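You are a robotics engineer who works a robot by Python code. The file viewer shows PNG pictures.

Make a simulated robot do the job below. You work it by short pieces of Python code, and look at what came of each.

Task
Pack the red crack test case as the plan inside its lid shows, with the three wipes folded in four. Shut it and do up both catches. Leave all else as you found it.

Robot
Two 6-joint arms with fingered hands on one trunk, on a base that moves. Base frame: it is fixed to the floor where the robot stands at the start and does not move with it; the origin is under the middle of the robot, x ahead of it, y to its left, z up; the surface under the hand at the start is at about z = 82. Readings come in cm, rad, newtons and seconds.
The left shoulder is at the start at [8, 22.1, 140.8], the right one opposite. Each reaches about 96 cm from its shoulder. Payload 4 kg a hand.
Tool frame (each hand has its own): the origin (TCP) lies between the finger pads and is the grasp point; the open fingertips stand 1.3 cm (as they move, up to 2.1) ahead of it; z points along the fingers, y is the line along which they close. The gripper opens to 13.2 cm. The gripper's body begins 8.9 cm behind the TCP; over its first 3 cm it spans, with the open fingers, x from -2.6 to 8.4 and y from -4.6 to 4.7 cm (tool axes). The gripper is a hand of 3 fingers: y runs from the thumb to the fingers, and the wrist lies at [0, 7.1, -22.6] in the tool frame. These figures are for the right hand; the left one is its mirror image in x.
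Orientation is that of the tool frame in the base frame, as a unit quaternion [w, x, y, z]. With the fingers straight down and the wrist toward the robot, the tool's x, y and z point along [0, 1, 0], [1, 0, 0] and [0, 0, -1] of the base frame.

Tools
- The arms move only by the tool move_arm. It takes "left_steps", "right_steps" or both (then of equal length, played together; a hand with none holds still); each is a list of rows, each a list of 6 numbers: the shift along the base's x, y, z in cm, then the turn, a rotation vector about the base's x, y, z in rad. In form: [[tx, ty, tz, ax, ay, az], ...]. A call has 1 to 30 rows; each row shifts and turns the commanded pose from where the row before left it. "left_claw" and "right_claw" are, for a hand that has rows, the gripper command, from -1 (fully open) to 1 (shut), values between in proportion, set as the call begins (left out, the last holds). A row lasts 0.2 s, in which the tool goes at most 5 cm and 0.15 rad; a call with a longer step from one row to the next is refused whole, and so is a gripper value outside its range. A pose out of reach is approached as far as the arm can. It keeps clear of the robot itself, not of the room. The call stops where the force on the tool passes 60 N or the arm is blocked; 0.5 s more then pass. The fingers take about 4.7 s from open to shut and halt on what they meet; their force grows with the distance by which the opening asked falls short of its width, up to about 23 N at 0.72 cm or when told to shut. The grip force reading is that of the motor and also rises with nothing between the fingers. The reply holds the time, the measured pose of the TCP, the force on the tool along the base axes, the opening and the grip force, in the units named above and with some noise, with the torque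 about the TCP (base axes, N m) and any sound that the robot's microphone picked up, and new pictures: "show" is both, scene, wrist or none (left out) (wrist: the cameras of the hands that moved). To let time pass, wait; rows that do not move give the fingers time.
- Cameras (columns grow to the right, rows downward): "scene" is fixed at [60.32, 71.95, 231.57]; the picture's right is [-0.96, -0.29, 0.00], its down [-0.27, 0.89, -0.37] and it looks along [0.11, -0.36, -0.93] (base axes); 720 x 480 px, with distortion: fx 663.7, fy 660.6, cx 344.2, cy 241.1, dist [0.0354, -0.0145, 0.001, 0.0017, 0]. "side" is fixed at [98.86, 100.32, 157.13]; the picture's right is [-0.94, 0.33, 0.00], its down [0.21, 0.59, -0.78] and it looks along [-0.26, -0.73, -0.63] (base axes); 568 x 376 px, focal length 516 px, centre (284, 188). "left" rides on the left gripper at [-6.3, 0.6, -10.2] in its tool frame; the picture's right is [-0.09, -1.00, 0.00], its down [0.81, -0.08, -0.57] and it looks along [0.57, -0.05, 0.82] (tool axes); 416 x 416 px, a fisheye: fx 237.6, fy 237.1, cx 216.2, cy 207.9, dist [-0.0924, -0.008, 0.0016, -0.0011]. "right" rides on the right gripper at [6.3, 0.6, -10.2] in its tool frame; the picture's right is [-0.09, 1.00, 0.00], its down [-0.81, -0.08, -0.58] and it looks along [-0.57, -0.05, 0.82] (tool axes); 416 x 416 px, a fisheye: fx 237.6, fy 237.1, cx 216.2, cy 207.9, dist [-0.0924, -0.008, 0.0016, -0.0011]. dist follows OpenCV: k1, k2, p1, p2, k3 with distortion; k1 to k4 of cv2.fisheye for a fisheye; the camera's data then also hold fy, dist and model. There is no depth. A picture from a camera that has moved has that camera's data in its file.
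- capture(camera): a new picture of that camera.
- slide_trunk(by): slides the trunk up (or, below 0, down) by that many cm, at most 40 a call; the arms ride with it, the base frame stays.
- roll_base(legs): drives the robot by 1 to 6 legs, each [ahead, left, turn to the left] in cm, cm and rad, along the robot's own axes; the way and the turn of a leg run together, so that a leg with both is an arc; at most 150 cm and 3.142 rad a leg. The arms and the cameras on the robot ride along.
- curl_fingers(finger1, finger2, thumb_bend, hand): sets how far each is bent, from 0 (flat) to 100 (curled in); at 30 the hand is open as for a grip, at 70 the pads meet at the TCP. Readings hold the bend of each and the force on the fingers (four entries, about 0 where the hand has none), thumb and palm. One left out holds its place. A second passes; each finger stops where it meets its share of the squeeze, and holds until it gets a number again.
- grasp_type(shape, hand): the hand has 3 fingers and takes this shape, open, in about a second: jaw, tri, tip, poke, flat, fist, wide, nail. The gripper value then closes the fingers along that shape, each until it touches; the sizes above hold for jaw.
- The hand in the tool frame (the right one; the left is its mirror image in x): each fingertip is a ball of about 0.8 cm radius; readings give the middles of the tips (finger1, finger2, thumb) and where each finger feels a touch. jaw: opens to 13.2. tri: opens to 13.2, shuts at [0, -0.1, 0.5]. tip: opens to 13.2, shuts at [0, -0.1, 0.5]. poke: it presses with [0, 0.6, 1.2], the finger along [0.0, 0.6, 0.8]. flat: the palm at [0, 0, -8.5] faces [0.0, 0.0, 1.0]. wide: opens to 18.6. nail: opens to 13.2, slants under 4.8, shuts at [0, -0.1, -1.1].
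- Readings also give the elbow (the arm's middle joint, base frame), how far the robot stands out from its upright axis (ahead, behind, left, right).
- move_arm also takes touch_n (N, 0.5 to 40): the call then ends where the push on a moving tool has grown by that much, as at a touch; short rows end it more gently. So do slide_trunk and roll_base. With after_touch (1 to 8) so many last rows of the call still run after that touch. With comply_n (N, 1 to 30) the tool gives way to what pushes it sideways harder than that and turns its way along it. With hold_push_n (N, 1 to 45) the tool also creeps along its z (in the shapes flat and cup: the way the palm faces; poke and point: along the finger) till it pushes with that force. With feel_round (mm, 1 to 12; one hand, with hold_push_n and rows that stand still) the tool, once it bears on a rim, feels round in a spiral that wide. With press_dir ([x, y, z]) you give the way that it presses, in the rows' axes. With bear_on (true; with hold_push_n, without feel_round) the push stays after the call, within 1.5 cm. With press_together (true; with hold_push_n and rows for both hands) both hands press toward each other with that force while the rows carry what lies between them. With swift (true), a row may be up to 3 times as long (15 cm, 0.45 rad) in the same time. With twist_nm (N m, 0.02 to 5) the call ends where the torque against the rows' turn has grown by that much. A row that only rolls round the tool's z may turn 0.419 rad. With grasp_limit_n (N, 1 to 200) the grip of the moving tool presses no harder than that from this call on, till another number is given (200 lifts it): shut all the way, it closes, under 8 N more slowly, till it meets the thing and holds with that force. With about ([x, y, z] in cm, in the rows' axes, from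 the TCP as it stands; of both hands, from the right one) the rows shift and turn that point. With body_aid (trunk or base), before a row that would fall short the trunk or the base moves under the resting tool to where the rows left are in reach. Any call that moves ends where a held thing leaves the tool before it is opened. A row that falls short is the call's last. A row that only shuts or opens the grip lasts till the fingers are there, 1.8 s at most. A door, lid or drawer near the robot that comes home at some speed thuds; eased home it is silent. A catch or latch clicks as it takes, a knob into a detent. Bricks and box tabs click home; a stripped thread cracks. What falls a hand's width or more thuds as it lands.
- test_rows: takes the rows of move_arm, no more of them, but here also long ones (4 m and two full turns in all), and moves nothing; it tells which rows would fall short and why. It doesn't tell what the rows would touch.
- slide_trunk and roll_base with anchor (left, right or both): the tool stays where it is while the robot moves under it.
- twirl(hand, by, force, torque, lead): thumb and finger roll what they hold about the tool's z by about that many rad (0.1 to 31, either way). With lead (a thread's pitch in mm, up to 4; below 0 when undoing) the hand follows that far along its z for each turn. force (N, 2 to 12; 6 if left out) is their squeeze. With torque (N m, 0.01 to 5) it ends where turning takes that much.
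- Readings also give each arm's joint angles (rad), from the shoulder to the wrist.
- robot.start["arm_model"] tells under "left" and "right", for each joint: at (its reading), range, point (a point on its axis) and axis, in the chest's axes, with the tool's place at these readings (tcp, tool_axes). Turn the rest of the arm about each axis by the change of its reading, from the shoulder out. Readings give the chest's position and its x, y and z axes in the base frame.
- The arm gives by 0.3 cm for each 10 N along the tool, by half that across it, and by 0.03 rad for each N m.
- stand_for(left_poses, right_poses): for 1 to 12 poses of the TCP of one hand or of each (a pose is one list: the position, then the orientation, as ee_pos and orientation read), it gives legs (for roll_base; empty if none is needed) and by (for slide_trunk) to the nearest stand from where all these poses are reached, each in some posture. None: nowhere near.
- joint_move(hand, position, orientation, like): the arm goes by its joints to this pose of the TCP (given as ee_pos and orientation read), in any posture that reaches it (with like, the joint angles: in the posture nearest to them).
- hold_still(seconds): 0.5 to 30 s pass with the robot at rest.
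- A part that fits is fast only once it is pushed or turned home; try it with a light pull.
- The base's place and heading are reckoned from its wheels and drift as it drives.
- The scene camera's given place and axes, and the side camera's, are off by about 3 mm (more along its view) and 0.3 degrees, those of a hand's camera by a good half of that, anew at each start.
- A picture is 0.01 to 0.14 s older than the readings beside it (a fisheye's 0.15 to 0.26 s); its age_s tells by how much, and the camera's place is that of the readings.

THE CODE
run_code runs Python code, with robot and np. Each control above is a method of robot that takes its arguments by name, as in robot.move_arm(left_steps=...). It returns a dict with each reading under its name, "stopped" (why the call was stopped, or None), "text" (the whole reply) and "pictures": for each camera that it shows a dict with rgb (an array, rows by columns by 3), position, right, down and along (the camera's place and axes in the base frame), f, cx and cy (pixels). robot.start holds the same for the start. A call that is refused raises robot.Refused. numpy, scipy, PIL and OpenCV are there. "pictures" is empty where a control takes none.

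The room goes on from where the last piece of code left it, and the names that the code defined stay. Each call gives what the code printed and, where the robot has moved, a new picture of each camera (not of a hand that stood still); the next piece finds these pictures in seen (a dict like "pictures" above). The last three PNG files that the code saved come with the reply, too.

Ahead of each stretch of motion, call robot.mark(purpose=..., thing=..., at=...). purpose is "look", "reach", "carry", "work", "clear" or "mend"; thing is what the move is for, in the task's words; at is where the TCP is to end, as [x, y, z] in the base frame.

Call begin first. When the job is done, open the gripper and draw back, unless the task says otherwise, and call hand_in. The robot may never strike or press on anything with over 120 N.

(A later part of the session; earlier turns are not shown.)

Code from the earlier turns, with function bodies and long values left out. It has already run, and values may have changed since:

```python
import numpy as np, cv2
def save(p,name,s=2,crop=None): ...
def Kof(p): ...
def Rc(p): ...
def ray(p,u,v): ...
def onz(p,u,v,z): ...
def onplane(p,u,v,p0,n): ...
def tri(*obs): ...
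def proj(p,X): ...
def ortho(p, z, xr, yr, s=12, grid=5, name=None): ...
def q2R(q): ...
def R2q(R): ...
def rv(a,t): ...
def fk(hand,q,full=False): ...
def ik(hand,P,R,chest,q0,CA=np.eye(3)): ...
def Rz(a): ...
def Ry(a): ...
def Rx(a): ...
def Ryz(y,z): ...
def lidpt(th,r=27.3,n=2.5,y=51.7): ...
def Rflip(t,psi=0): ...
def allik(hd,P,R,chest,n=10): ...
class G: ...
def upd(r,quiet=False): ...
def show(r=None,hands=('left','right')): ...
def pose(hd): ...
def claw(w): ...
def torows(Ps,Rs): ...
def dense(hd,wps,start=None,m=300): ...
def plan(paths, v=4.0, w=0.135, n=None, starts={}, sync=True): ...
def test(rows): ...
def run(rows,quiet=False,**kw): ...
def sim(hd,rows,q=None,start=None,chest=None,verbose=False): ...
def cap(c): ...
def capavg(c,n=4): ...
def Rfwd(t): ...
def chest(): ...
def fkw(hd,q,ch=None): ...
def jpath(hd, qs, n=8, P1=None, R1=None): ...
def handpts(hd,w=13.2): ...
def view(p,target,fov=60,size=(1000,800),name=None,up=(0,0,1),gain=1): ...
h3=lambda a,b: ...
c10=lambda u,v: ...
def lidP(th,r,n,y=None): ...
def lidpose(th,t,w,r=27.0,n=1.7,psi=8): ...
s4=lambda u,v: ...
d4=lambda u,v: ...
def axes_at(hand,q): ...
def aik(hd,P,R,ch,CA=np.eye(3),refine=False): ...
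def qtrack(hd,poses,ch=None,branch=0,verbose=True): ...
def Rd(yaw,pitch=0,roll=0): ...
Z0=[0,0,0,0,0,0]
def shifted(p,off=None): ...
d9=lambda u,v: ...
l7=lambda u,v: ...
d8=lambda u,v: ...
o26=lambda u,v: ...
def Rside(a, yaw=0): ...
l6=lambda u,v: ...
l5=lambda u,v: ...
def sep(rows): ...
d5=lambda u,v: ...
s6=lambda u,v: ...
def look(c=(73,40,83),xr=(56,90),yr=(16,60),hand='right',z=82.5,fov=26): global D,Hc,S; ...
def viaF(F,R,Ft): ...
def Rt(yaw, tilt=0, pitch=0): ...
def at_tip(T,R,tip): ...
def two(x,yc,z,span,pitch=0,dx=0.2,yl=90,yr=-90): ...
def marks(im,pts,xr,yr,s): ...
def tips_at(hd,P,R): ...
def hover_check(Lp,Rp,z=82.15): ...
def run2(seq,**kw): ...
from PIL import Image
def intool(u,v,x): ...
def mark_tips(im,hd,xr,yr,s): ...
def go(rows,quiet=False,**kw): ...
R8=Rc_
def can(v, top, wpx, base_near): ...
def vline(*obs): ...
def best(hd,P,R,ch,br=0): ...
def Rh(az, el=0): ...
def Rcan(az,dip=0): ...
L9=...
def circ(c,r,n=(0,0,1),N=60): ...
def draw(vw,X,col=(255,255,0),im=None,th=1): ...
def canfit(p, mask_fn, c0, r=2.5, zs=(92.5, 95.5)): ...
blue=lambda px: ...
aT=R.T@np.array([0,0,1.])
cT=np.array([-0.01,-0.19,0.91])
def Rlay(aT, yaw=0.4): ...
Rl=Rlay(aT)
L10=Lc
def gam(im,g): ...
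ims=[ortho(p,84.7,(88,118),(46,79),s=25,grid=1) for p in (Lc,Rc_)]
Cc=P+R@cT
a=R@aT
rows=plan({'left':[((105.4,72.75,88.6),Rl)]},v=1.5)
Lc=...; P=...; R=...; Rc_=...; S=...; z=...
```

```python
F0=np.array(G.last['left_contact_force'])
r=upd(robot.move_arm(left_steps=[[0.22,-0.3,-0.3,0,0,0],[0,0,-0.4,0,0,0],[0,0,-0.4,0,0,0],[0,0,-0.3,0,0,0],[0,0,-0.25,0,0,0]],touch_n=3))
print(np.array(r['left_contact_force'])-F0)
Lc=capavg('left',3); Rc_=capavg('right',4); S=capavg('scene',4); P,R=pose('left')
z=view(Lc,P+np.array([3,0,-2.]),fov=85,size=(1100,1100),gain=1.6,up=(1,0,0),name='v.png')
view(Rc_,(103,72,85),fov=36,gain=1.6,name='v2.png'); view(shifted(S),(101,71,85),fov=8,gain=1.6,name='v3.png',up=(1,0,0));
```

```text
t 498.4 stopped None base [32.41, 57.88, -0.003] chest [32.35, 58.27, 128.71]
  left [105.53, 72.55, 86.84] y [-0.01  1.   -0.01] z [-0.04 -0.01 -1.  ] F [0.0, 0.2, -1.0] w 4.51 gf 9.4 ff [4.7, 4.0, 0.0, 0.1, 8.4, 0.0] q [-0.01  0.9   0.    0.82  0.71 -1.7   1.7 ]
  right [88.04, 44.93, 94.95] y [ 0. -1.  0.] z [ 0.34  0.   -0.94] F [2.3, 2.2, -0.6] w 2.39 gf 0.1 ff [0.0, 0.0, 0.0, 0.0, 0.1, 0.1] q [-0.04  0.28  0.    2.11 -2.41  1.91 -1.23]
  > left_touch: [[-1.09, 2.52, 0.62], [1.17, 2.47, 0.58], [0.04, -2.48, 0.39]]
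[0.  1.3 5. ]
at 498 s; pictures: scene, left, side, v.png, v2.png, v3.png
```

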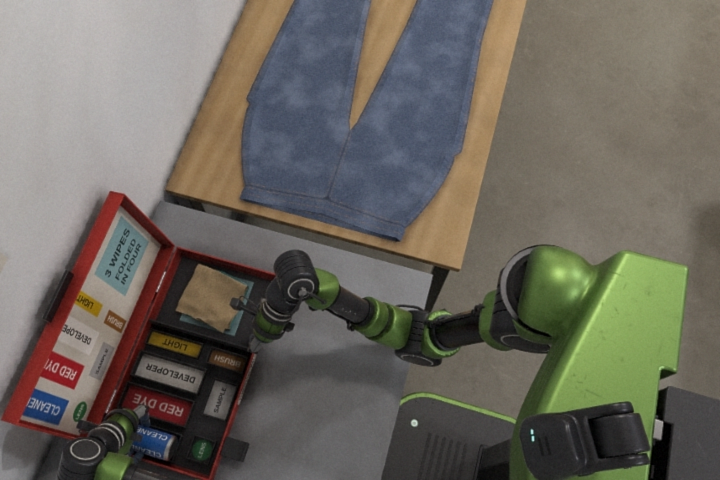

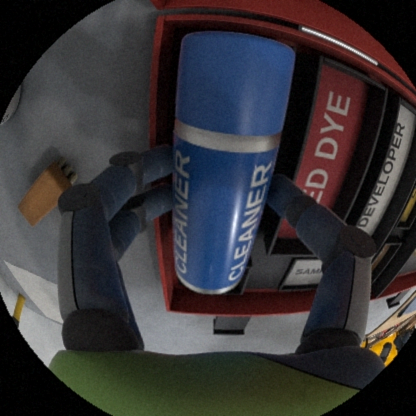

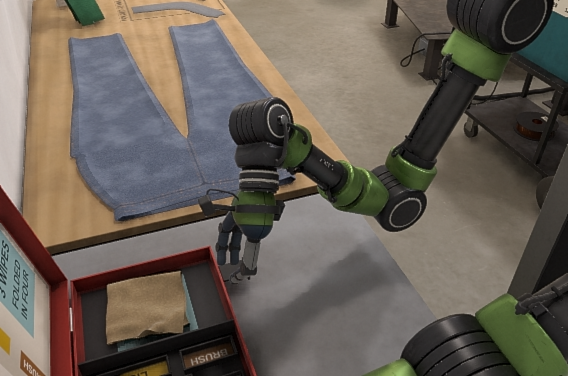

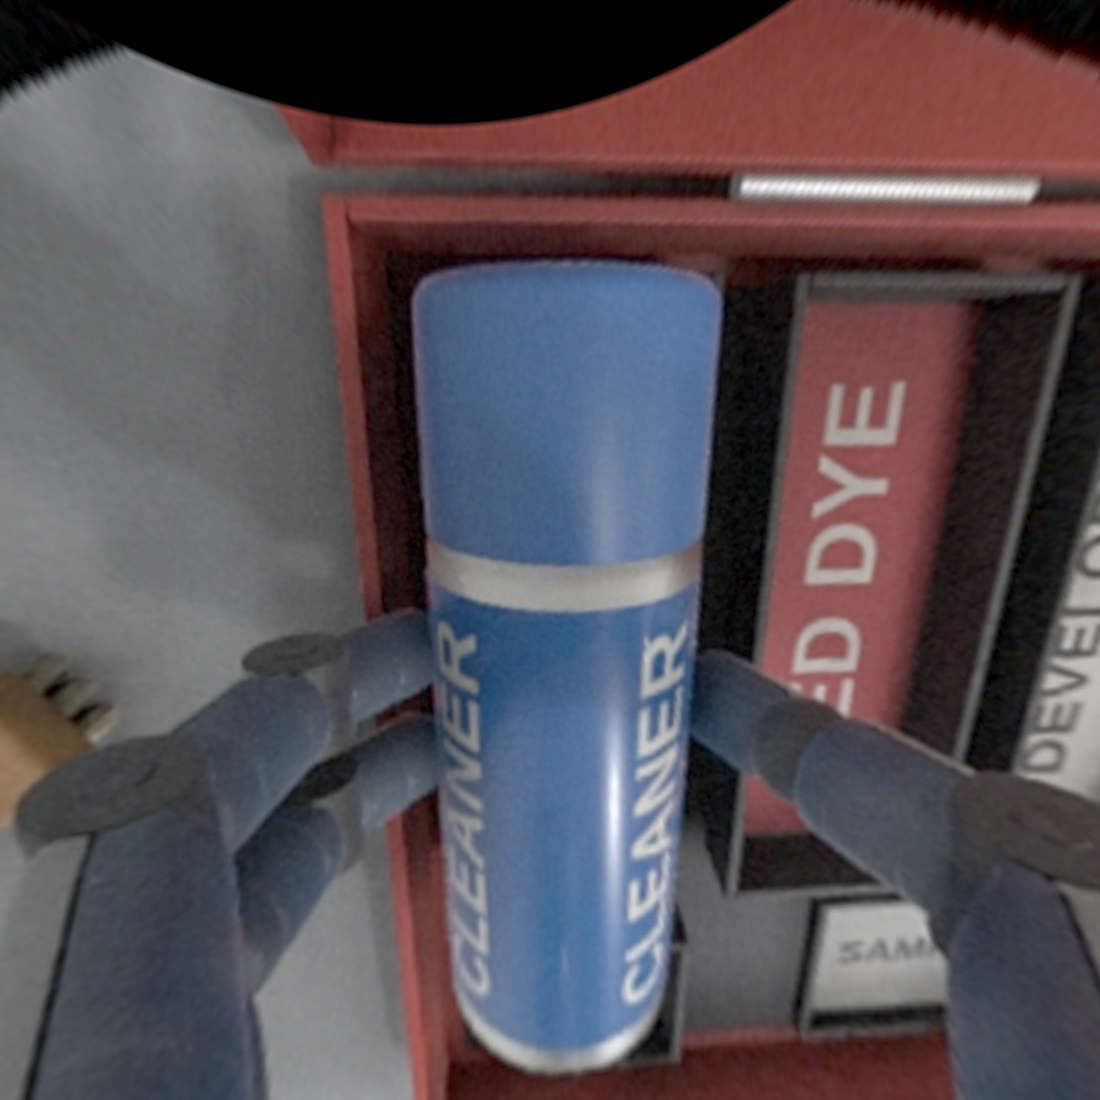

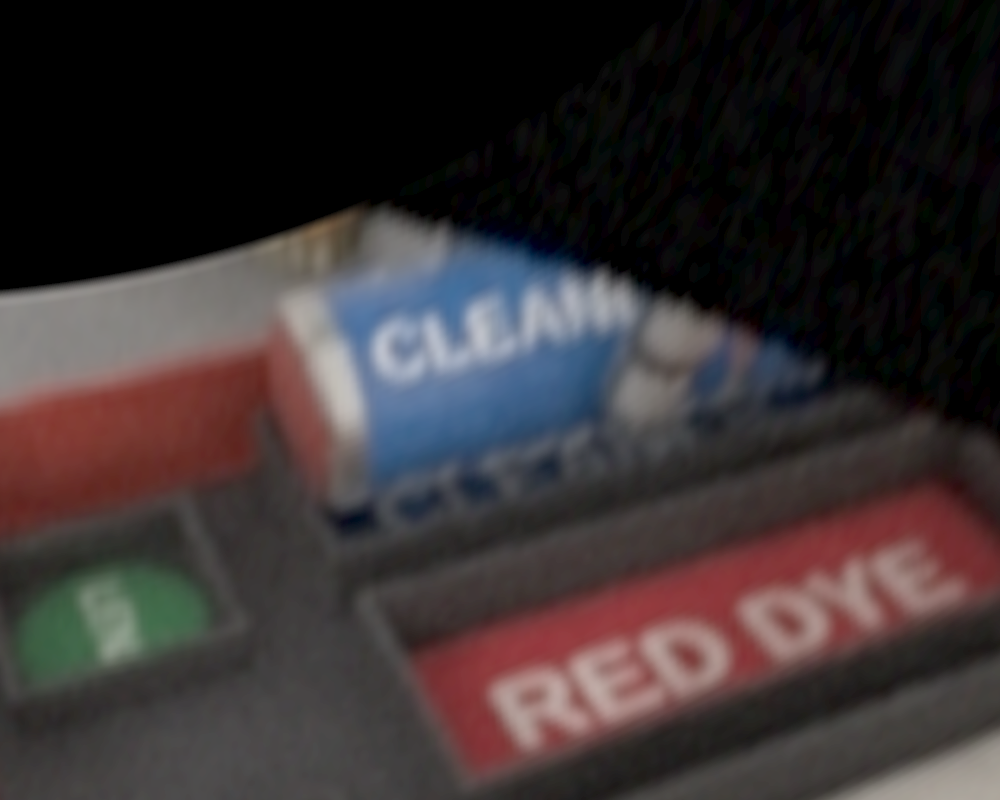

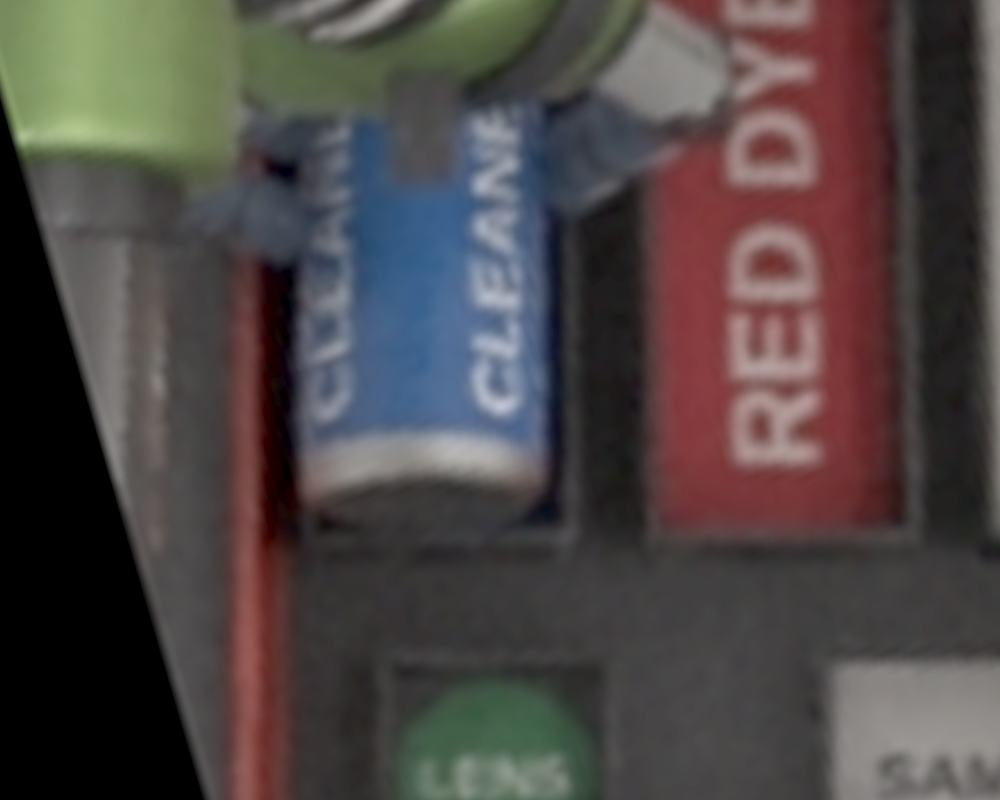

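```python
robot.mark(purpose='clear',thing='cleaner',at=[103,74,95])
r=upd(robot.move_arm(left_steps=[[0,0,0.12,0,0,0],Z0,Z0],left_claw=claw(5.8)))
rows=plan({'left':[((105.3,72.6,90.5),Rl),((102,75,96),Rt(90,0,-6))]},v=2.5)
go(rows)
Lc=capavg('left',3); Rc_=capavg('right',4); S=capavg('scene',4); P,R=pose('left')
z=view(Lc,(106,70,85),fov=70,size=(1100,1100),gain=1.6,up=(1,0,0),name='v.png')
view(Rc_,(104,72,85),fov=36,gain=1.6,name='v2.png'); view(shifted(S),(104,70,85),fov=10,gain=1.6,name='v3.png',up=(1,0,0));
```

```text
t 499.5 stopped None base [32.41, 57.87, -0.003] chest [32.3, 58.23, 128.72]
  left [105.57, 72.44, 87.01] y [-0.01  1.   -0.01] z [-0.04 -0.01 -1.  ] F [0.4, -1.7, 1.5] w 5.59 gf 0.1 ff [1.6, 1.0, 0.0, 0.0, 0.0, 0.1] q [-0.01  0.9   0.    0.82  0.71 -1.7   1.7 ]
  right [88.02, 44.89, 94.95] y [ 0. -1.  0.] z [ 0.34  0.   -0.94] F [2.3, 2.0, -0.4] w 2.39 gf 0.1 ff [0.0, 0.0, 0.0, 0.1, 0.0, 0.1] q [-0.04  0.28  0.    2.11 -2.41  1.91 -1.23]
  > left_touch: [[-1.66, 3.66, 1.23], [0.68, 3.72, 1.43], -]
TEST 6 rows: every row is in reach
left fingertips at the last pose, as now bent (base frame): [[103.2, 78.6, 95.6], [100.8, 78.7, 95.4], [102.1, 71.3, 95.6]]
t 501.5 stopped None base [32.41, 57.87, -0.003] chest [32.31, 58.27, 128.71]
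  left [101.93, 75.11, 95.99] y [-0.01  1.    0.01] z [ 0.1   0.01 -0.99] F [0.8, 0.6, -0.5] w 5.8 gf 0.0 ff [0.0, 0.0, 0.0, 0.0, 0.0, 0.0] q [ 0.03  0.75  0.    1.38  0.75 -1.93  1.86]
  right [88.05, 44.93, 94.95] y [ 0. -1.  0.] z [ 0.34  0.   -0.94] F [2.0, 1.8, -0.4] w 2.39 gf 0.0 ff [0.1, 0.0, 0.0, 0.1, 0.0, 0.1] q [-0.04  0.28  0.    2.11 -2.41  1.91 -1.23]
at 502 s; pictures: scene, left, side, v.png, v2.png, v3.png
```

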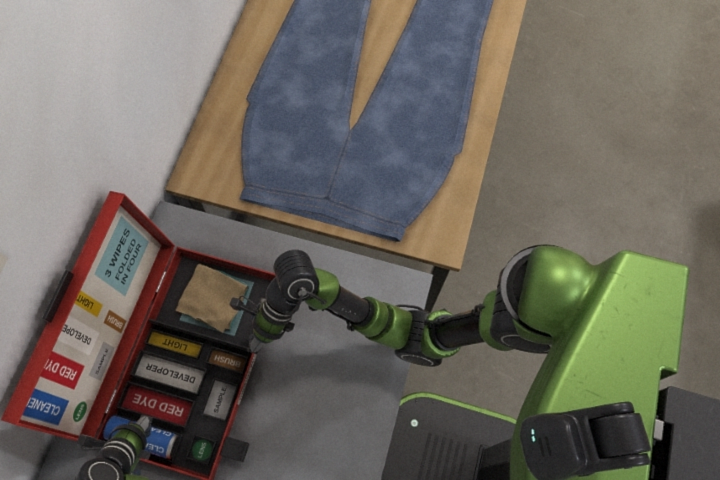

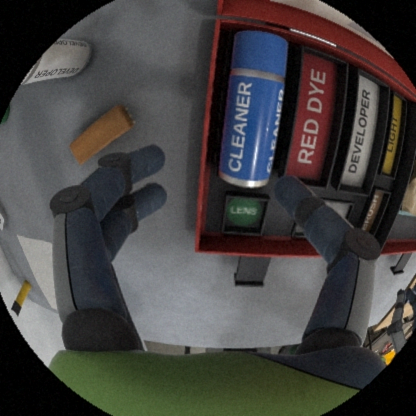

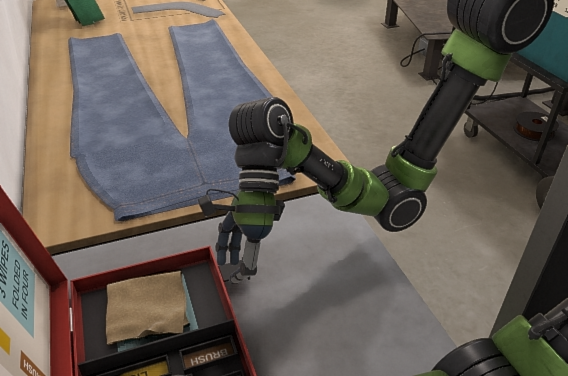

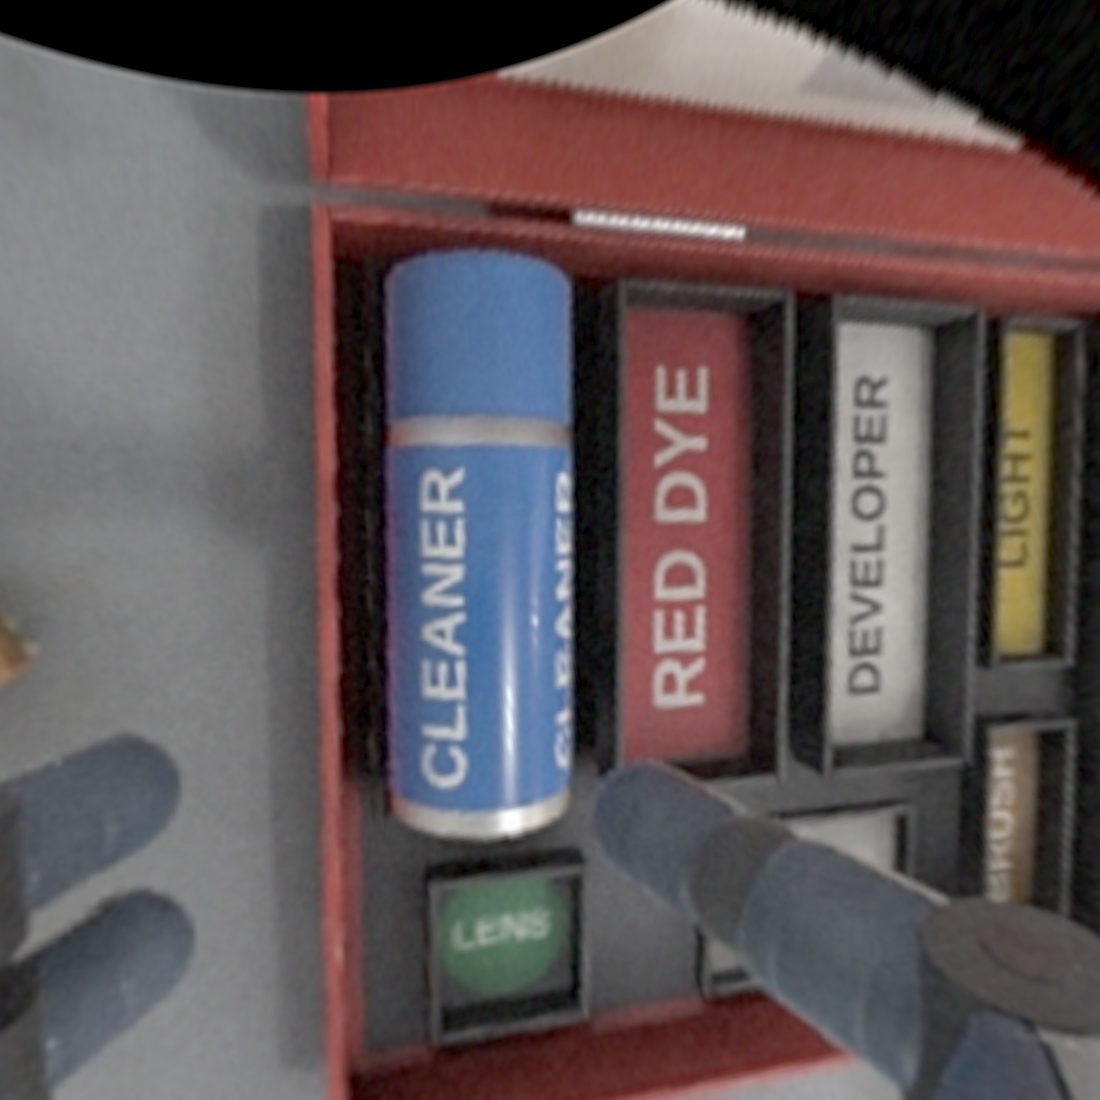

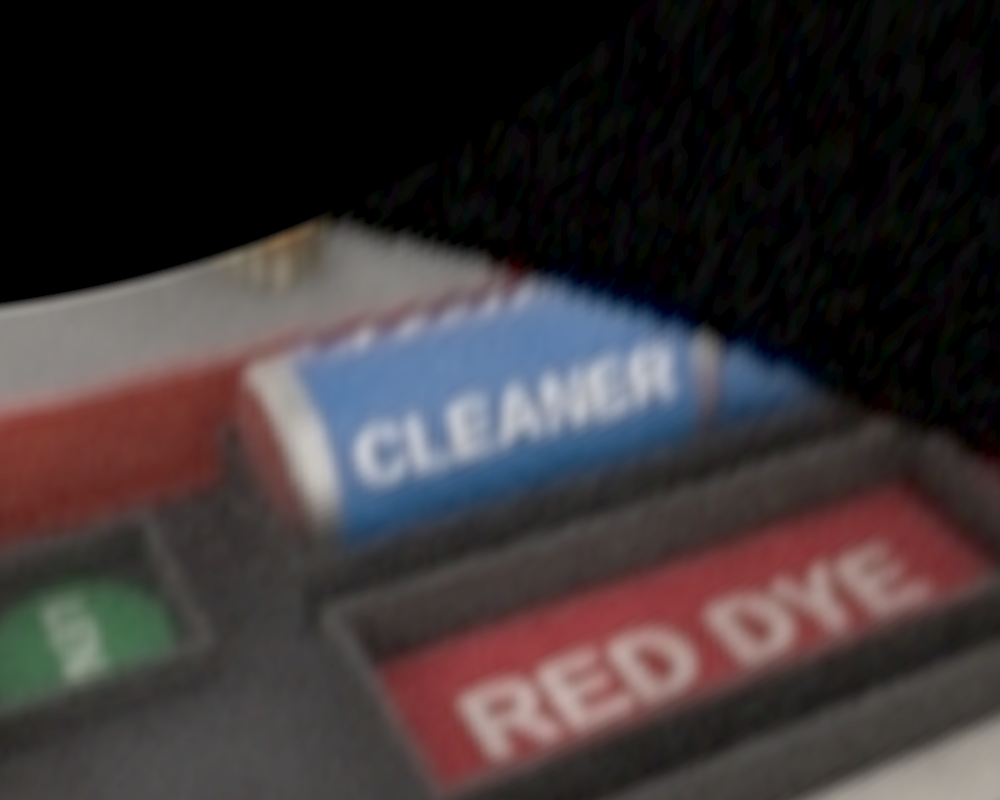

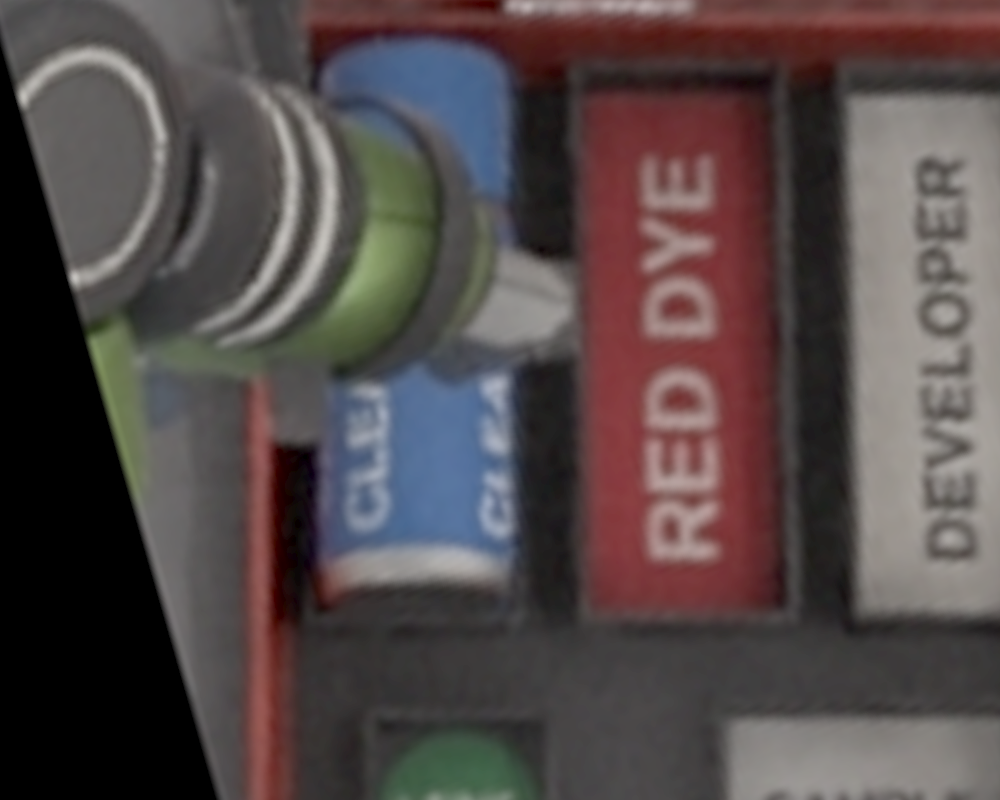

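```python
Image.fromarray(np.hstack([ortho(L9,82.1,(54,90),(84,122),s=20,grid=2),ortho(Lc,82.1,(54,90),(84,122),s=20,grid=2)])).save('o.png')
for cz in (128.7,132,135,138):
    ch=(32.3,58.3,cz); print(cz)
    for yaw in (-90,-80,-70): print('  R',yaw,best('right',(80.4,93.2,83.5),Rd(yaw,0),ch,1),'|',best('right',(80.4,93.2,83.5),Rt(yaw,8,-3),ch,1))
    for yaw in (90,100,110): print('  L',yaw,best('left',(80.4,111.3,83.5),Rd(yaw,0),ch,0),'|',best('left',(80.4,111.3,83.5),Rt(yaw,-6,-3),ch,0))
```

```text
128.7
  R -90  0.18(j4) j0 -0.89 j1 0.82 j3 0.86 j5 1.15 |  0.26(j4) j0 -0.87 j1 0.70 j3 1.05 j5 1.09
  R -80  0.28(j4) j0 -0.87 j1 0.86 j3 0.79 j5 1.21 |  0.37(j4) j0 -0.85 j1 0.74 j3 0.97 j5 1.17
  R -70  0.35(j4) j0 -0.86 j1 0.91 j3 0.69 j5 1.27 |  0.45(j4) j0 -0.84 j1 0.80 j3 0.86 j5 1.26
  L 90 -0.30(j5) j0 0.75 j1 0.52 j3 1.38 j5 -2.30 | -0.25(j5) j0 0.74 j1 0.46 j3 1.50 j5 -2.26
  L 100 -0.21(j5) j0 0.77 j1 0.50 j3 1.43 j5 -2.22 | -0.17(j5) j0 0.74 j1 0.44 j3 1.53 j5 -2.18
  L 110 -0.12(j5) j0 0.78 j1 0.47 j3 1.47 j5 -2.13 | -0.09(j5) j0 0.75 j1 0.42 j3 1.56 j5 -2.10
132
  R -90  0.21(j4) j0 -0.89 j1 0.82 j3 0.75 j5 1.06 |  0.29(j4) j0 -0.87 j1 0.69 j3 0.96 j5 1.01
  R -80  0.30(j4) j0 -0.87 j1 0.87 j3 0.66 j5 1.12 |  0.39(j4) j0 -0.85 j1 0.74 j3 0.87 j5 1.10
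  R -70  0.27(j3) j0 -0.86 j1 0.94 j3 0.52 j5 1.17 |  0.47(j4) j0 -0.84 j1 0.81 j3 0.74 j5 1.18
  L 90 -0.23(j5) j0 0.75 j1 0.51 j3 1.31 j5 -2.24 | -0.18(j5) j0 0.74 j1 0.44 j3 1.44 j5 -2.19
  L 100 -0.15(j5) j0 0.77 j1 0.48 j3 1.36 j5 -2.15 | -0.10(j5) j0 0.74 j1 0.42 j3 1.47 j5 -2.11
  L 110 -0.06(j5) j0 0.78 j1 0.45 j3 1.41 j5 -2.06 | -0.02(j5) j0 0.75 j1 0.40 j3 1.50 j5 -2.03
135
  R -90  0.24(j4) j0 -0.89 j1 0.85 j3 0.61 j5 0.96 |  0.32(j4) j0 -0.87 j1 0.70 j3 0.86 j5 0.93
  R -80  0.23(j3) j0 -0.87 j1 0.92 j3 0.48 j5 1.01 |  0.43(j4) j0 -0.85 j1 0.76 j3 0.75 j5 1.02
  R -70 OUT |  0.34(j3) j0 -0.84 j1 0.85 j3 0.59 j5 1.10
  L 90 -0.16(j5) j0 0.75 j1 0.50 j3 1.24 j5 -2.17 | -0.11(j5) j0 0.74 j1 0.42 j3 1.37 j5 -2.12
  L 100 -0.08(j5) j0 0.77 j1 0.47 j3 1.29 j5 -2.09 | -0.04(j5) j0 0.74 j1 0.41 j3 1.40 j5 -2.05
  L 110  0.00(j5) j0 0.78 j1 0.44 j3 1.34 j5 -2.00 |  0.04(j5) j0 0.75 j1 0.39 j3 1.43 j5 -1.96
138
  R -90  0.10(j3) j0 -0.89 j1 0.94 j3 0.35 j5 0.81 |  0.37(j4) j0 -0.87 j1 0.73 j3 0.72 j5 0.84
  R -80 OUT |  0.34(j3) j0 -0.85 j1 0.80 j3 0.59 j5 0.93
  R -70 OUT | OUT
  L 90 -0.09(j5) j0 0.75 j1 0.50 j3 1.16 j5 -2.10 | -0.04(j5) j0 0.74 j1 0.42 j3 1.30 j5 -2.05
  L 100 -0.01(j5) j0 0.77 j1 0.46 j3 1.21 j5 -2.02 |  0.03(j5) j0 0.74 j1 0.40 j3 1.32 j5 -1.98
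  L 110  0.07(j5) j0 0.78 j1 0.43 j3 1.26 j5 -1.94 |  0.11(j5) j0 0.75 j1 0.38 j3 1.36 j5 -1.90
at 502 s; pictures: o.png
```

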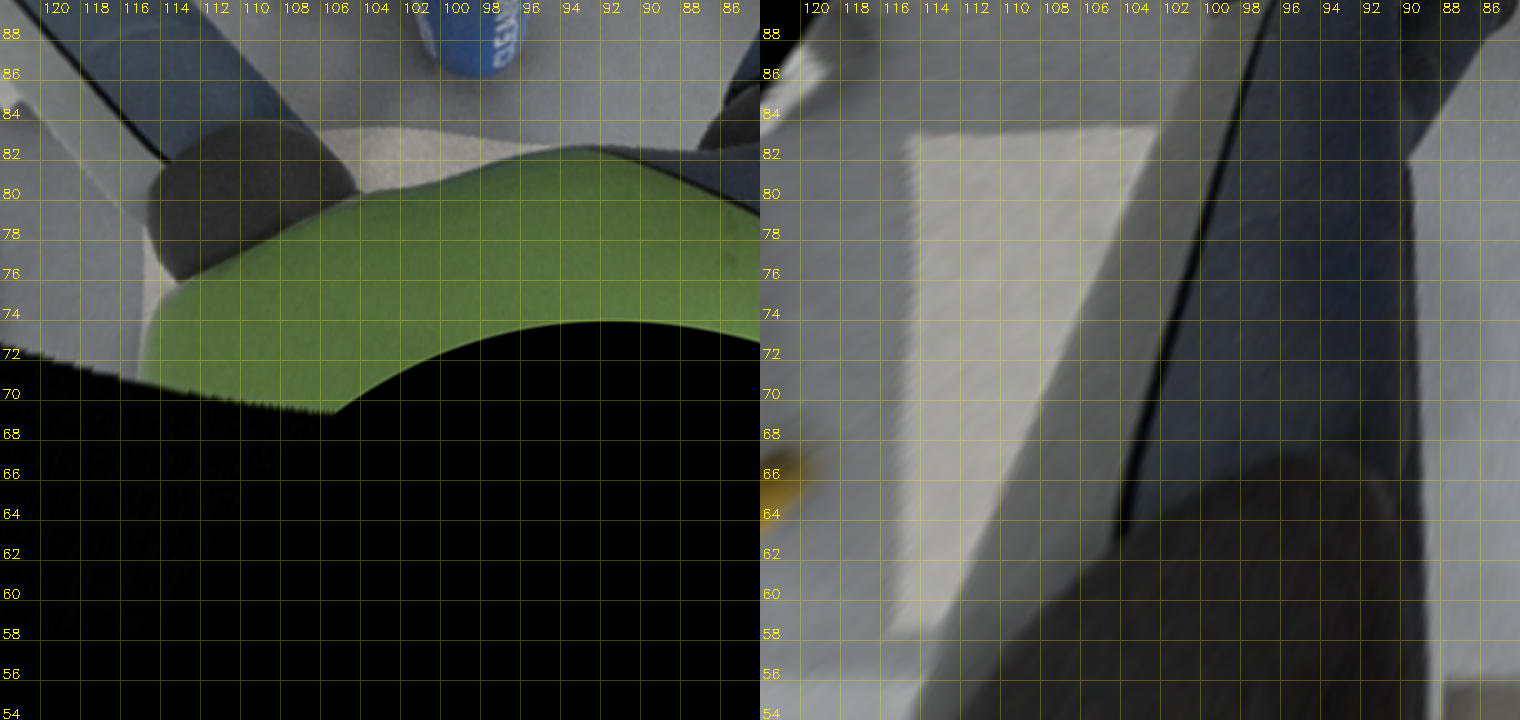

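```python
L11=Lc
a=view(L10,(68,121,87),fov=20,size=(500,600),gain=1.3); b=view(L11,(68,121,87),fov=20,size=(500,600),gain=1.3); c=view(R8,(68,121,87),fov=14,size=(500,600),gain=1.3)
Image.fromarray(np.hstack([a['rgb'],b['rgb'],c['rgb']])).save('v.png'); va,vb,vc=a,b,c
```

```text
at 502 s; pictures: v.png
```

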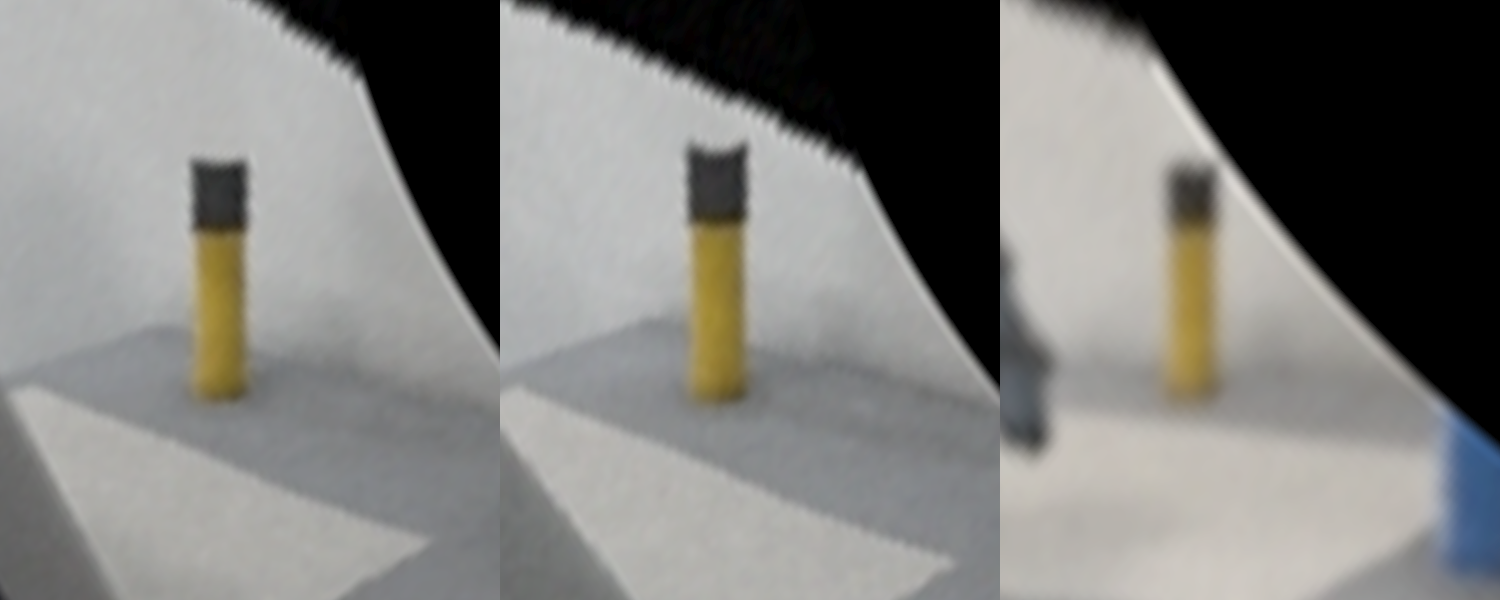

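```python
print(can(va,(219,158),54,(219,402)),can(vb,(218,146),59,(218,404)),can(vc,(193,164),46,(193,403)))
print(tri((va,219,158),(vb,218,146),(vc,193,164)))
print('corner',onz(va,152,326,82),onz(vb,153,317,82),'wall',onz(va,490,405,82),onz(vb,495,420,82))
for cz in (128.7,134.7,140):
    ch=(32.3,58.3,cz); print(cz)
    for azz in (20,30,40,50):
        for dip in (0,8):
            Rg=Rcan(azz,dip); s=aik('left',(67,121,88.5),Rg,np.array(ch)); q=s[0][0]; pts=np.array(fkw('left',q,ch)[2])
            print('  ',azz,dip,best('left',(67,121,88.5),Rg,ch),'elbow',pts[2].round(0),'wrist',pts[4].round(0))
for cz in (118,122,126):
    print(cz,[best('left',(107.6,52,86),Rt(90,t,p),(32.3,58.3,cz)) for t,p in ((0,0),(0,4),(10,0),(10,4))])
```

```text
(array([ 66.36, 120.54]), array([ 66.42, 120.6 ,  93.7 ]), np.float64(2.52)) (array([ 66.02, 121.01]), array([ 66.08, 121.07,  93.69]), np.float64(2.59)) (array([ 65.24, 120.27]), array([ 65.29, 120.29,  93.63]), np.float64(2.23))
(array([ 64.05, 123.16,  93.12]), [0.13, 0.11, 0.19])
corner [ 56.41 125.62  82.  ] [ 56.07 126.81  82.  ] wall [ 77.15 128.06  82.  ] [ 77.42 126.73  82.  ]
128.7
   20 0  0.18(j5) j0 1.48 j1 0.04 j3 1.55 j5 -1.83 elbow [40. 86. 91.] wrist [ 44. 120.  88.]
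   20 8  0.17(j5) j0 1.47 j1 0.04 j3 1.64 j5 -1.84 elbow [40. 86. 91.] wrist [ 44. 120.  91.]
   30 0  0.38(j5) j0 1.45 j1 -0.07 j3 1.67 j5 -1.63 elbow [40. 82. 91.] wrist [ 44. 116.  88.]
   30 8  0.37(j5) j0 1.45 j1 -0.06 j3 1.76 j5 -1.64 elbow [40. 82. 91.] wrist [ 44. 116.  91.]
   40 0  0.47(j0) j0 1.40 j1 -0.16 j3 1.76 j5 -1.40 elbow [39. 78. 91.] wrist [ 45. 112.  88.]
   40 8  0.47(j0) j0 1.40 j1 -0.16 j3 1.85 j5 -1.42 elbow [39. 78. 91.] wrist [ 45. 112.  92.]
   50 0  0.55(j0) j0 1.31 j1 -0.25 j3 1.84 j5 -1.14 elbow [38. 75. 91.] wrist [ 47. 108.  88.]
   50 8  0.56(j0) j0 1.31 j1 -0.25 j3 1.93 j5 -1.16 elbow [38. 75. 91.] wrist [ 47. 108.  92.]
134.7
   20 0  0.18(j5) j0 1.48 j1 0.07 j3 1.34 j5 -1.82 elbow [40. 87. 98.] wrist [ 44. 120.  88.]
   20 8  0.19(j5) j0 1.47 j1 0.06 j3 1.45 j5 -1.82 elbow [40. 86. 97.] wrist [ 44. 120.  91.]
   30 0  0.38(j5) j0 1.45 j1 -0.04 j3 1.46 j5 -1.63 elbow [40. 83. 97.] wrist [ 44. 116.  88.]
   30 8  0.39(j5) j0 1.45 j1 -0.05 j3 1.57 j5 -1.62 elbow [40. 82. 97.] wrist [ 44. 116.  91.]
   40 0  0.47(j0) j0 1.40 j1 -0.14 j3 1.56 j5 -1.40 elbow [40. 79. 97.] wrist [ 45. 112.  88.]
   40 8  0.47(j0) j0 1.40 j1 -0.15 j3 1.67 j5 -1.40 elbow [39. 78. 97.] wrist [ 45. 112.  92.]
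   50 0  0.55(j0) j0 1.31 j1 -0.22 j3 1.64 j5 -1.14 elbow [39. 76. 97.] wrist [ 47. 108.  88.]
   50 8  0.56(j0) j0 1.31 j1 -0.23 j3 1.74 j5 -1.14 elbow [39. 76. 97.] wrist [ 47. 108.  92.]
140
   20 0  0.20(j5) j0 1.48 j1 0.13 j3 1.10 j5 -1.81 elbow [ 41.  89. 103.] wrist [ 44. 120.  88.]
   20 8  0.21(j5) j0 1.47 j1 0.09 j3 1.24 j5 -1.79 elbow [ 41.  88. 103.] wrist [ 44. 120.  91.]
   30 0  0.38(j5) j0 1.45 j1 0.01 j3 1.24 j5 -1.62 elbow [ 40.  85. 103.] wrist [ 44. 116.  88.]
   30 8  0.40(j5) j0 1.45 j1 -0.02 j3 1.37 j5 -1.60 elbow [ 40.  83. 102.] wrist [ 44. 116.  91.]
   40 0  0.47(j0) j0 1.40 j1 -0.09 j3 1.35 j5 -1.41 elbow [ 40.  81. 102.] wrist [ 45. 112.  88.]
   40 8  0.47(j0) j0 1.40 j1 -0.12 j3 1.48 j5 -1.38 elbow [ 40.  80. 102.] wrist [ 45. 112.  92.]
   50 0  0.55(j0) j0 1.31 j1 -0.17 j3 1.43 j5 -1.16 elbow [ 39.  78. 102.] wrist [ 47. 108.  88.]
   50 8  0.56(j0) j0 1.31 j1 -0.20 j3 1.55 j5 -1.13 elbow [ 39.  77. 103.] wrist [ 47. 108.  92.]
118 [' 0.17(j3) j0 -0.30 j1 1.23 j3 0.42 j5 -1.44', 'OUT', ' 0.33(j3) j0 -0.25 j1 1.14 j3 0.58 j5 -1.47', 'OUT']
122 ['OUT', 'OUT', ' 0.19(j3) j0 -0.25 j1 1.15 j3 0.44 j5 -1.39', 'OUT']
126 ['OUT', 'OUT', 'OUT', 'OUT']
at 502 s; pictures: none, as the robot has not moved
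```

```python
azl=38; Rg=Rcan(azl,6); Cl=np.array([66.2,120.8,88.0]); Pg=Cl-0.6*Rg[:,2]
Ph=Cl-5.5*Rg[:,2]+np.array([0,0,6.5]); Rh_=Rcan(azl,9)
robot.mark(purpose='reach',thing='light',at=[float(x) for x in Pg])
r=upd(robot.slide_trunk(by=6),True)
ch,CA=chest(); q1=aik('left',Ph,Rh_,ch,CA)[0][0]; print(q1)
W=jpath('left',[q1],n=6,P1=Ph,R1=Rh_)
for P_,R_ in W: print(P_.round(1),R_[:,2].round(2))
qs=qtrack('left',W,verbose=False)
for q in qs: print(np.array(fkw('left',q)[2])[[2,3,4]].round(0).tolist())
rows=plan({'left':W+[(Pg,Rg)]}); test(rows);
```

```text
[ 1.56 -0.25  0.    1.96  1.45 -1.62  0.24]
[99.9 87.4 96.8] [ 0.27 -0.07 -0.96]
[95.1 97.9 93.3] [ 0.46 -0.08 -0.88]
[ 88.3 106.2  91.4] [ 0.65 -0.02 -0.76]
[ 80.1 112.2  91.2] [ 0.8   0.14 -0.59]
[ 71.1 116.   92.5] [ 0.85  0.37 -0.38]
[ 61.9 117.4  95.1] [ 0.78  0.61 -0.16]
[[63.0, 87.0, 106.0], [74.0, 90.0, 107.0], [94.0, 96.0, 118.0]]
[[56.0, 90.0, 102.0], [66.0, 96.0, 103.0], [84.0, 107.0, 112.0]]
[[49.0, 90.0, 99.0], [57.0, 98.0, 100.0], [72.0, 113.0, 107.0]]
[[43.0, 86.0, 98.0], [49.0, 96.0, 97.0], [60.0, 116.0, 103.0]]
[[40.0, 81.0, 97.0], [43.0, 92.0, 96.0], [49.0, 114.0, 100.0]]
[[40.0, 75.0, 97.0], [40.0, 86.0, 95.0], [40.0, 109.0, 99.0]]
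TEST 24 rows: every row is in reach
left fingertips at the last pose, as now bent (base frame): [[64.0, 123.8, 89.3], [63.8, 123.6, 86.9], [68.5, 117.7, 88.1]]
at 503 s; pictures: scene, right, left, side
```

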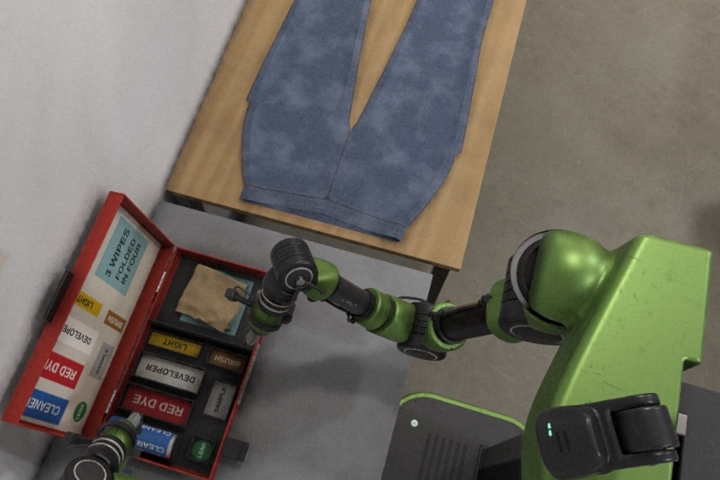

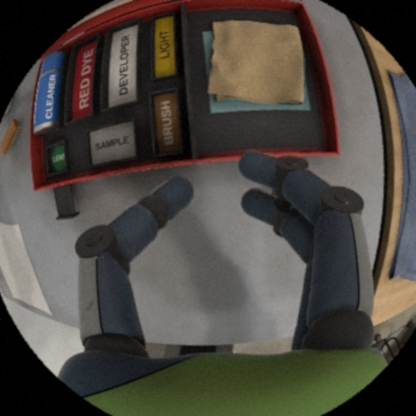

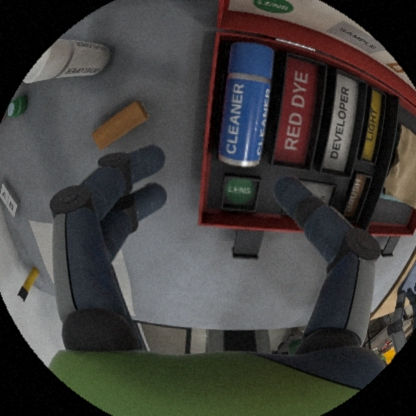

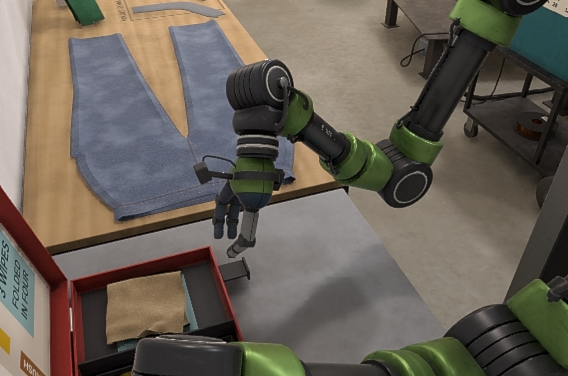

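```python
Ps=[(97,85,100),(91,96,99),(85,104.5,99),(78,110.5,99),(70,115,99),(62.8,118.0,97.5)]
W2=[(np.array(p,float),w[1]) for p,w in zip(Ps,W)]
qtrack('left',W2)
rows=plan({'left':W2})
if go(rows,left_claw=claw(6.0)):
    Lc=capavg('left',4); save(Lc,'p1.png'); L12=Lc
    v=view(Lc,(66.2,120.8,88),fov=50,size=(800,1000),gain=1.3)
    for h in (82,93.7): draw(v,circ((66.2,120.8,h),1.25))
    Image.fromarray(v['rgb']).save('v.png')
```

```text
[ 97.  85. 100.] [ 0.26  0.54  0.    1.64  0.89 -1.94  1.71] marg 0.07 (j5)
    [91. 96. 99.] [ 0.55  0.37  0.    1.82  1.04 -1.94  1.49] marg 0.07 (j5)
    [ 85.  104.5  99. ] [ 0.82  0.24  0.    1.92  1.17 -1.89  1.26] marg 0.12 (j5)
    [ 78.  110.5  99. ] [ 1.07  0.08  0.    2.01  1.27 -1.82  1.  ] marg 0.19 (j5)
    [ 70. 115.  99.] [ 1.33 -0.08  0.    2.05  1.37 -1.73  0.69] marg 0.28 (j5)
    [ 62.8 118.   97.5] [ 1.53 -0.23  0.    2.01  1.45 -1.6   0.31] marg 0.34 (j0)
TEST 18 rows: every row is in reach
left fingertips at the last pose, as now bent (base frame): [[61.1, 121.4, 98.7], [60.9, 121.1, 96.3], [65.5, 115.3, 97.5]]
t 507.7 stopped None base [32.41, 57.88, -0.003] chest [32.1, 58.33, 134.71]
  left [62.95, 117.98, 97.51] y [-0.61  0.79  0.  ] z [ 0.78  0.61 -0.16] F [2.3, 4.7, 0.4] w 5.99 gf 0.0 ff [0.0, 0.0, 0.0, 0.0, 0.0, 0.0] q [ 1.54 -0.22  0.    2.02  1.46 -1.61  0.32]
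  right [87.98, 44.95, 100.94] y [ 0. -1.  0.] z [ 0.34  0.   -0.94] F [2.1, 1.8, -0.6] w 2.39 gf 0.0 ff [0.1, 0.0, 0.0, 0.0, 0.1, 0.1] q [-0.04  0.28  0.    2.11 -2.41  1.91 -1.23]
at 508 s; pictures: scene, left, side, p1.png, v.png
```

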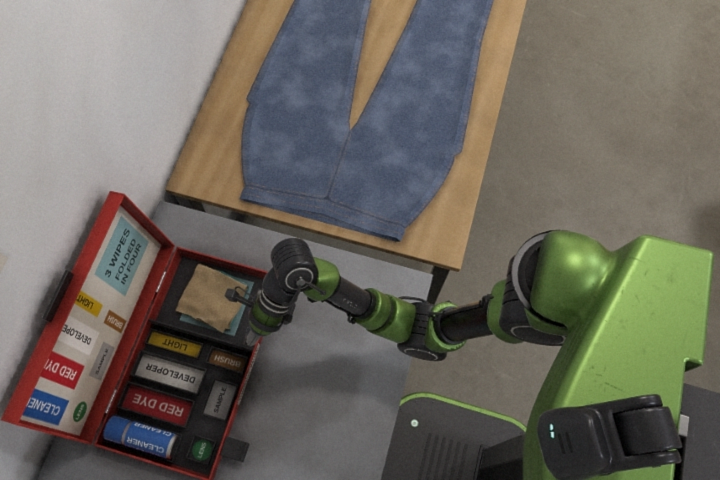

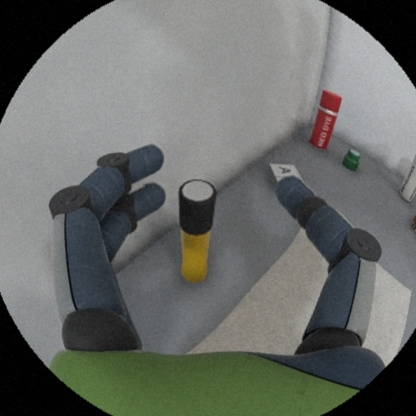

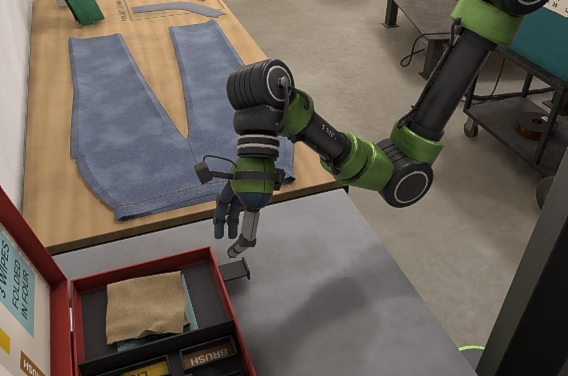

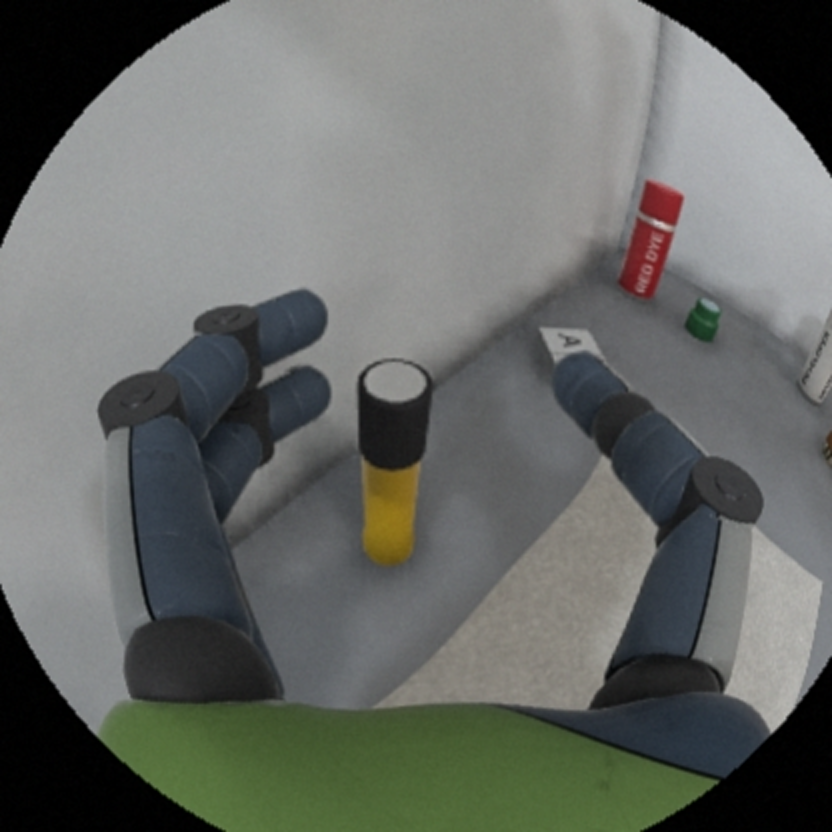

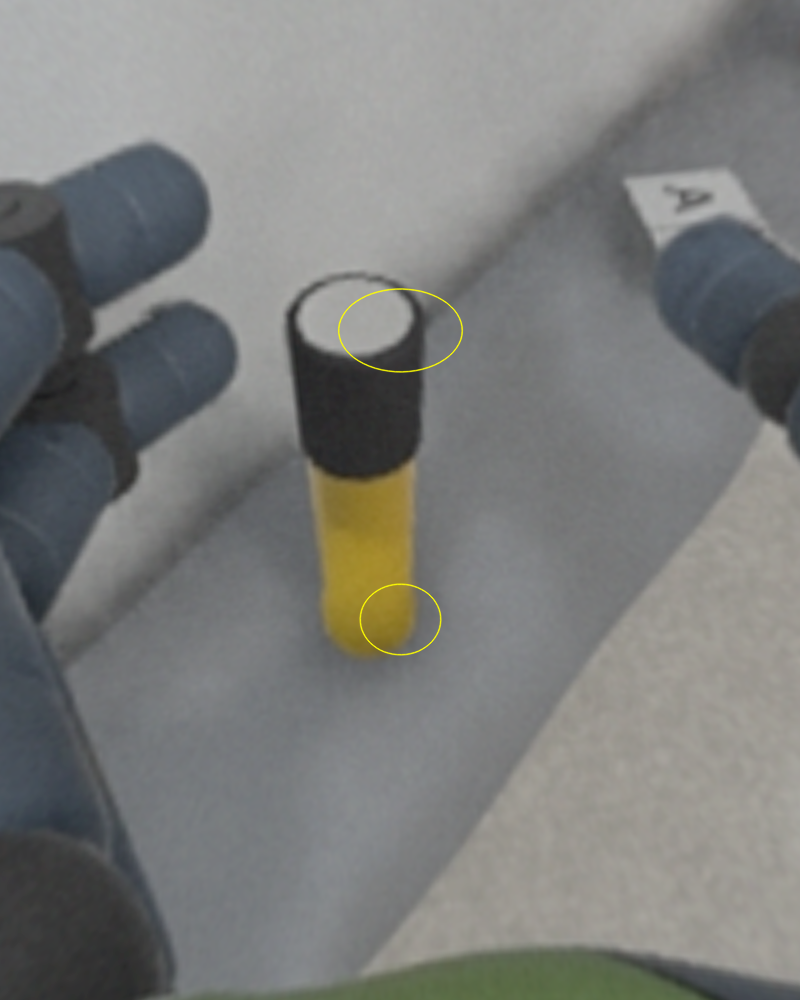

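```python
v=view(Lc,(66.2,120.8,88),fov=50,size=(800,1000),gain=1.3)
print(can(v,(356,316),136,(367,659)))
print(tri((v,356,316),(va,219,158),(vb,218,146)))
b=onz(v,367,659,82.0); o,d=ray(v,367,659); h=d[:2]/np.linalg.norm(d[:2]); print(b, b[:2]+1.4*h)
for u_,v_ in ((322,610),(414,610),(310,470),(416,465)): print(onz(v,u_,v_,82).round(2))
```

```text
(array([ 65.51, 121.63]), array([ 65.64, 121.48,  94.06]), np.float64(2.7))
(array([ 65.75, 121.5 ,  93.63]), [0.27, 0.2, 0.07])
[ 64.48 120.76  82.  ] [ 65.53 121.68]
[ 64.98 122.93  82.  ]
[ 66.69 120.62  82.  ]
[ 69.11 126.9   82.  ]
[ 71.52 124.02  82.  ]
at 508 s; pictures: none, as the robot has not moved
```

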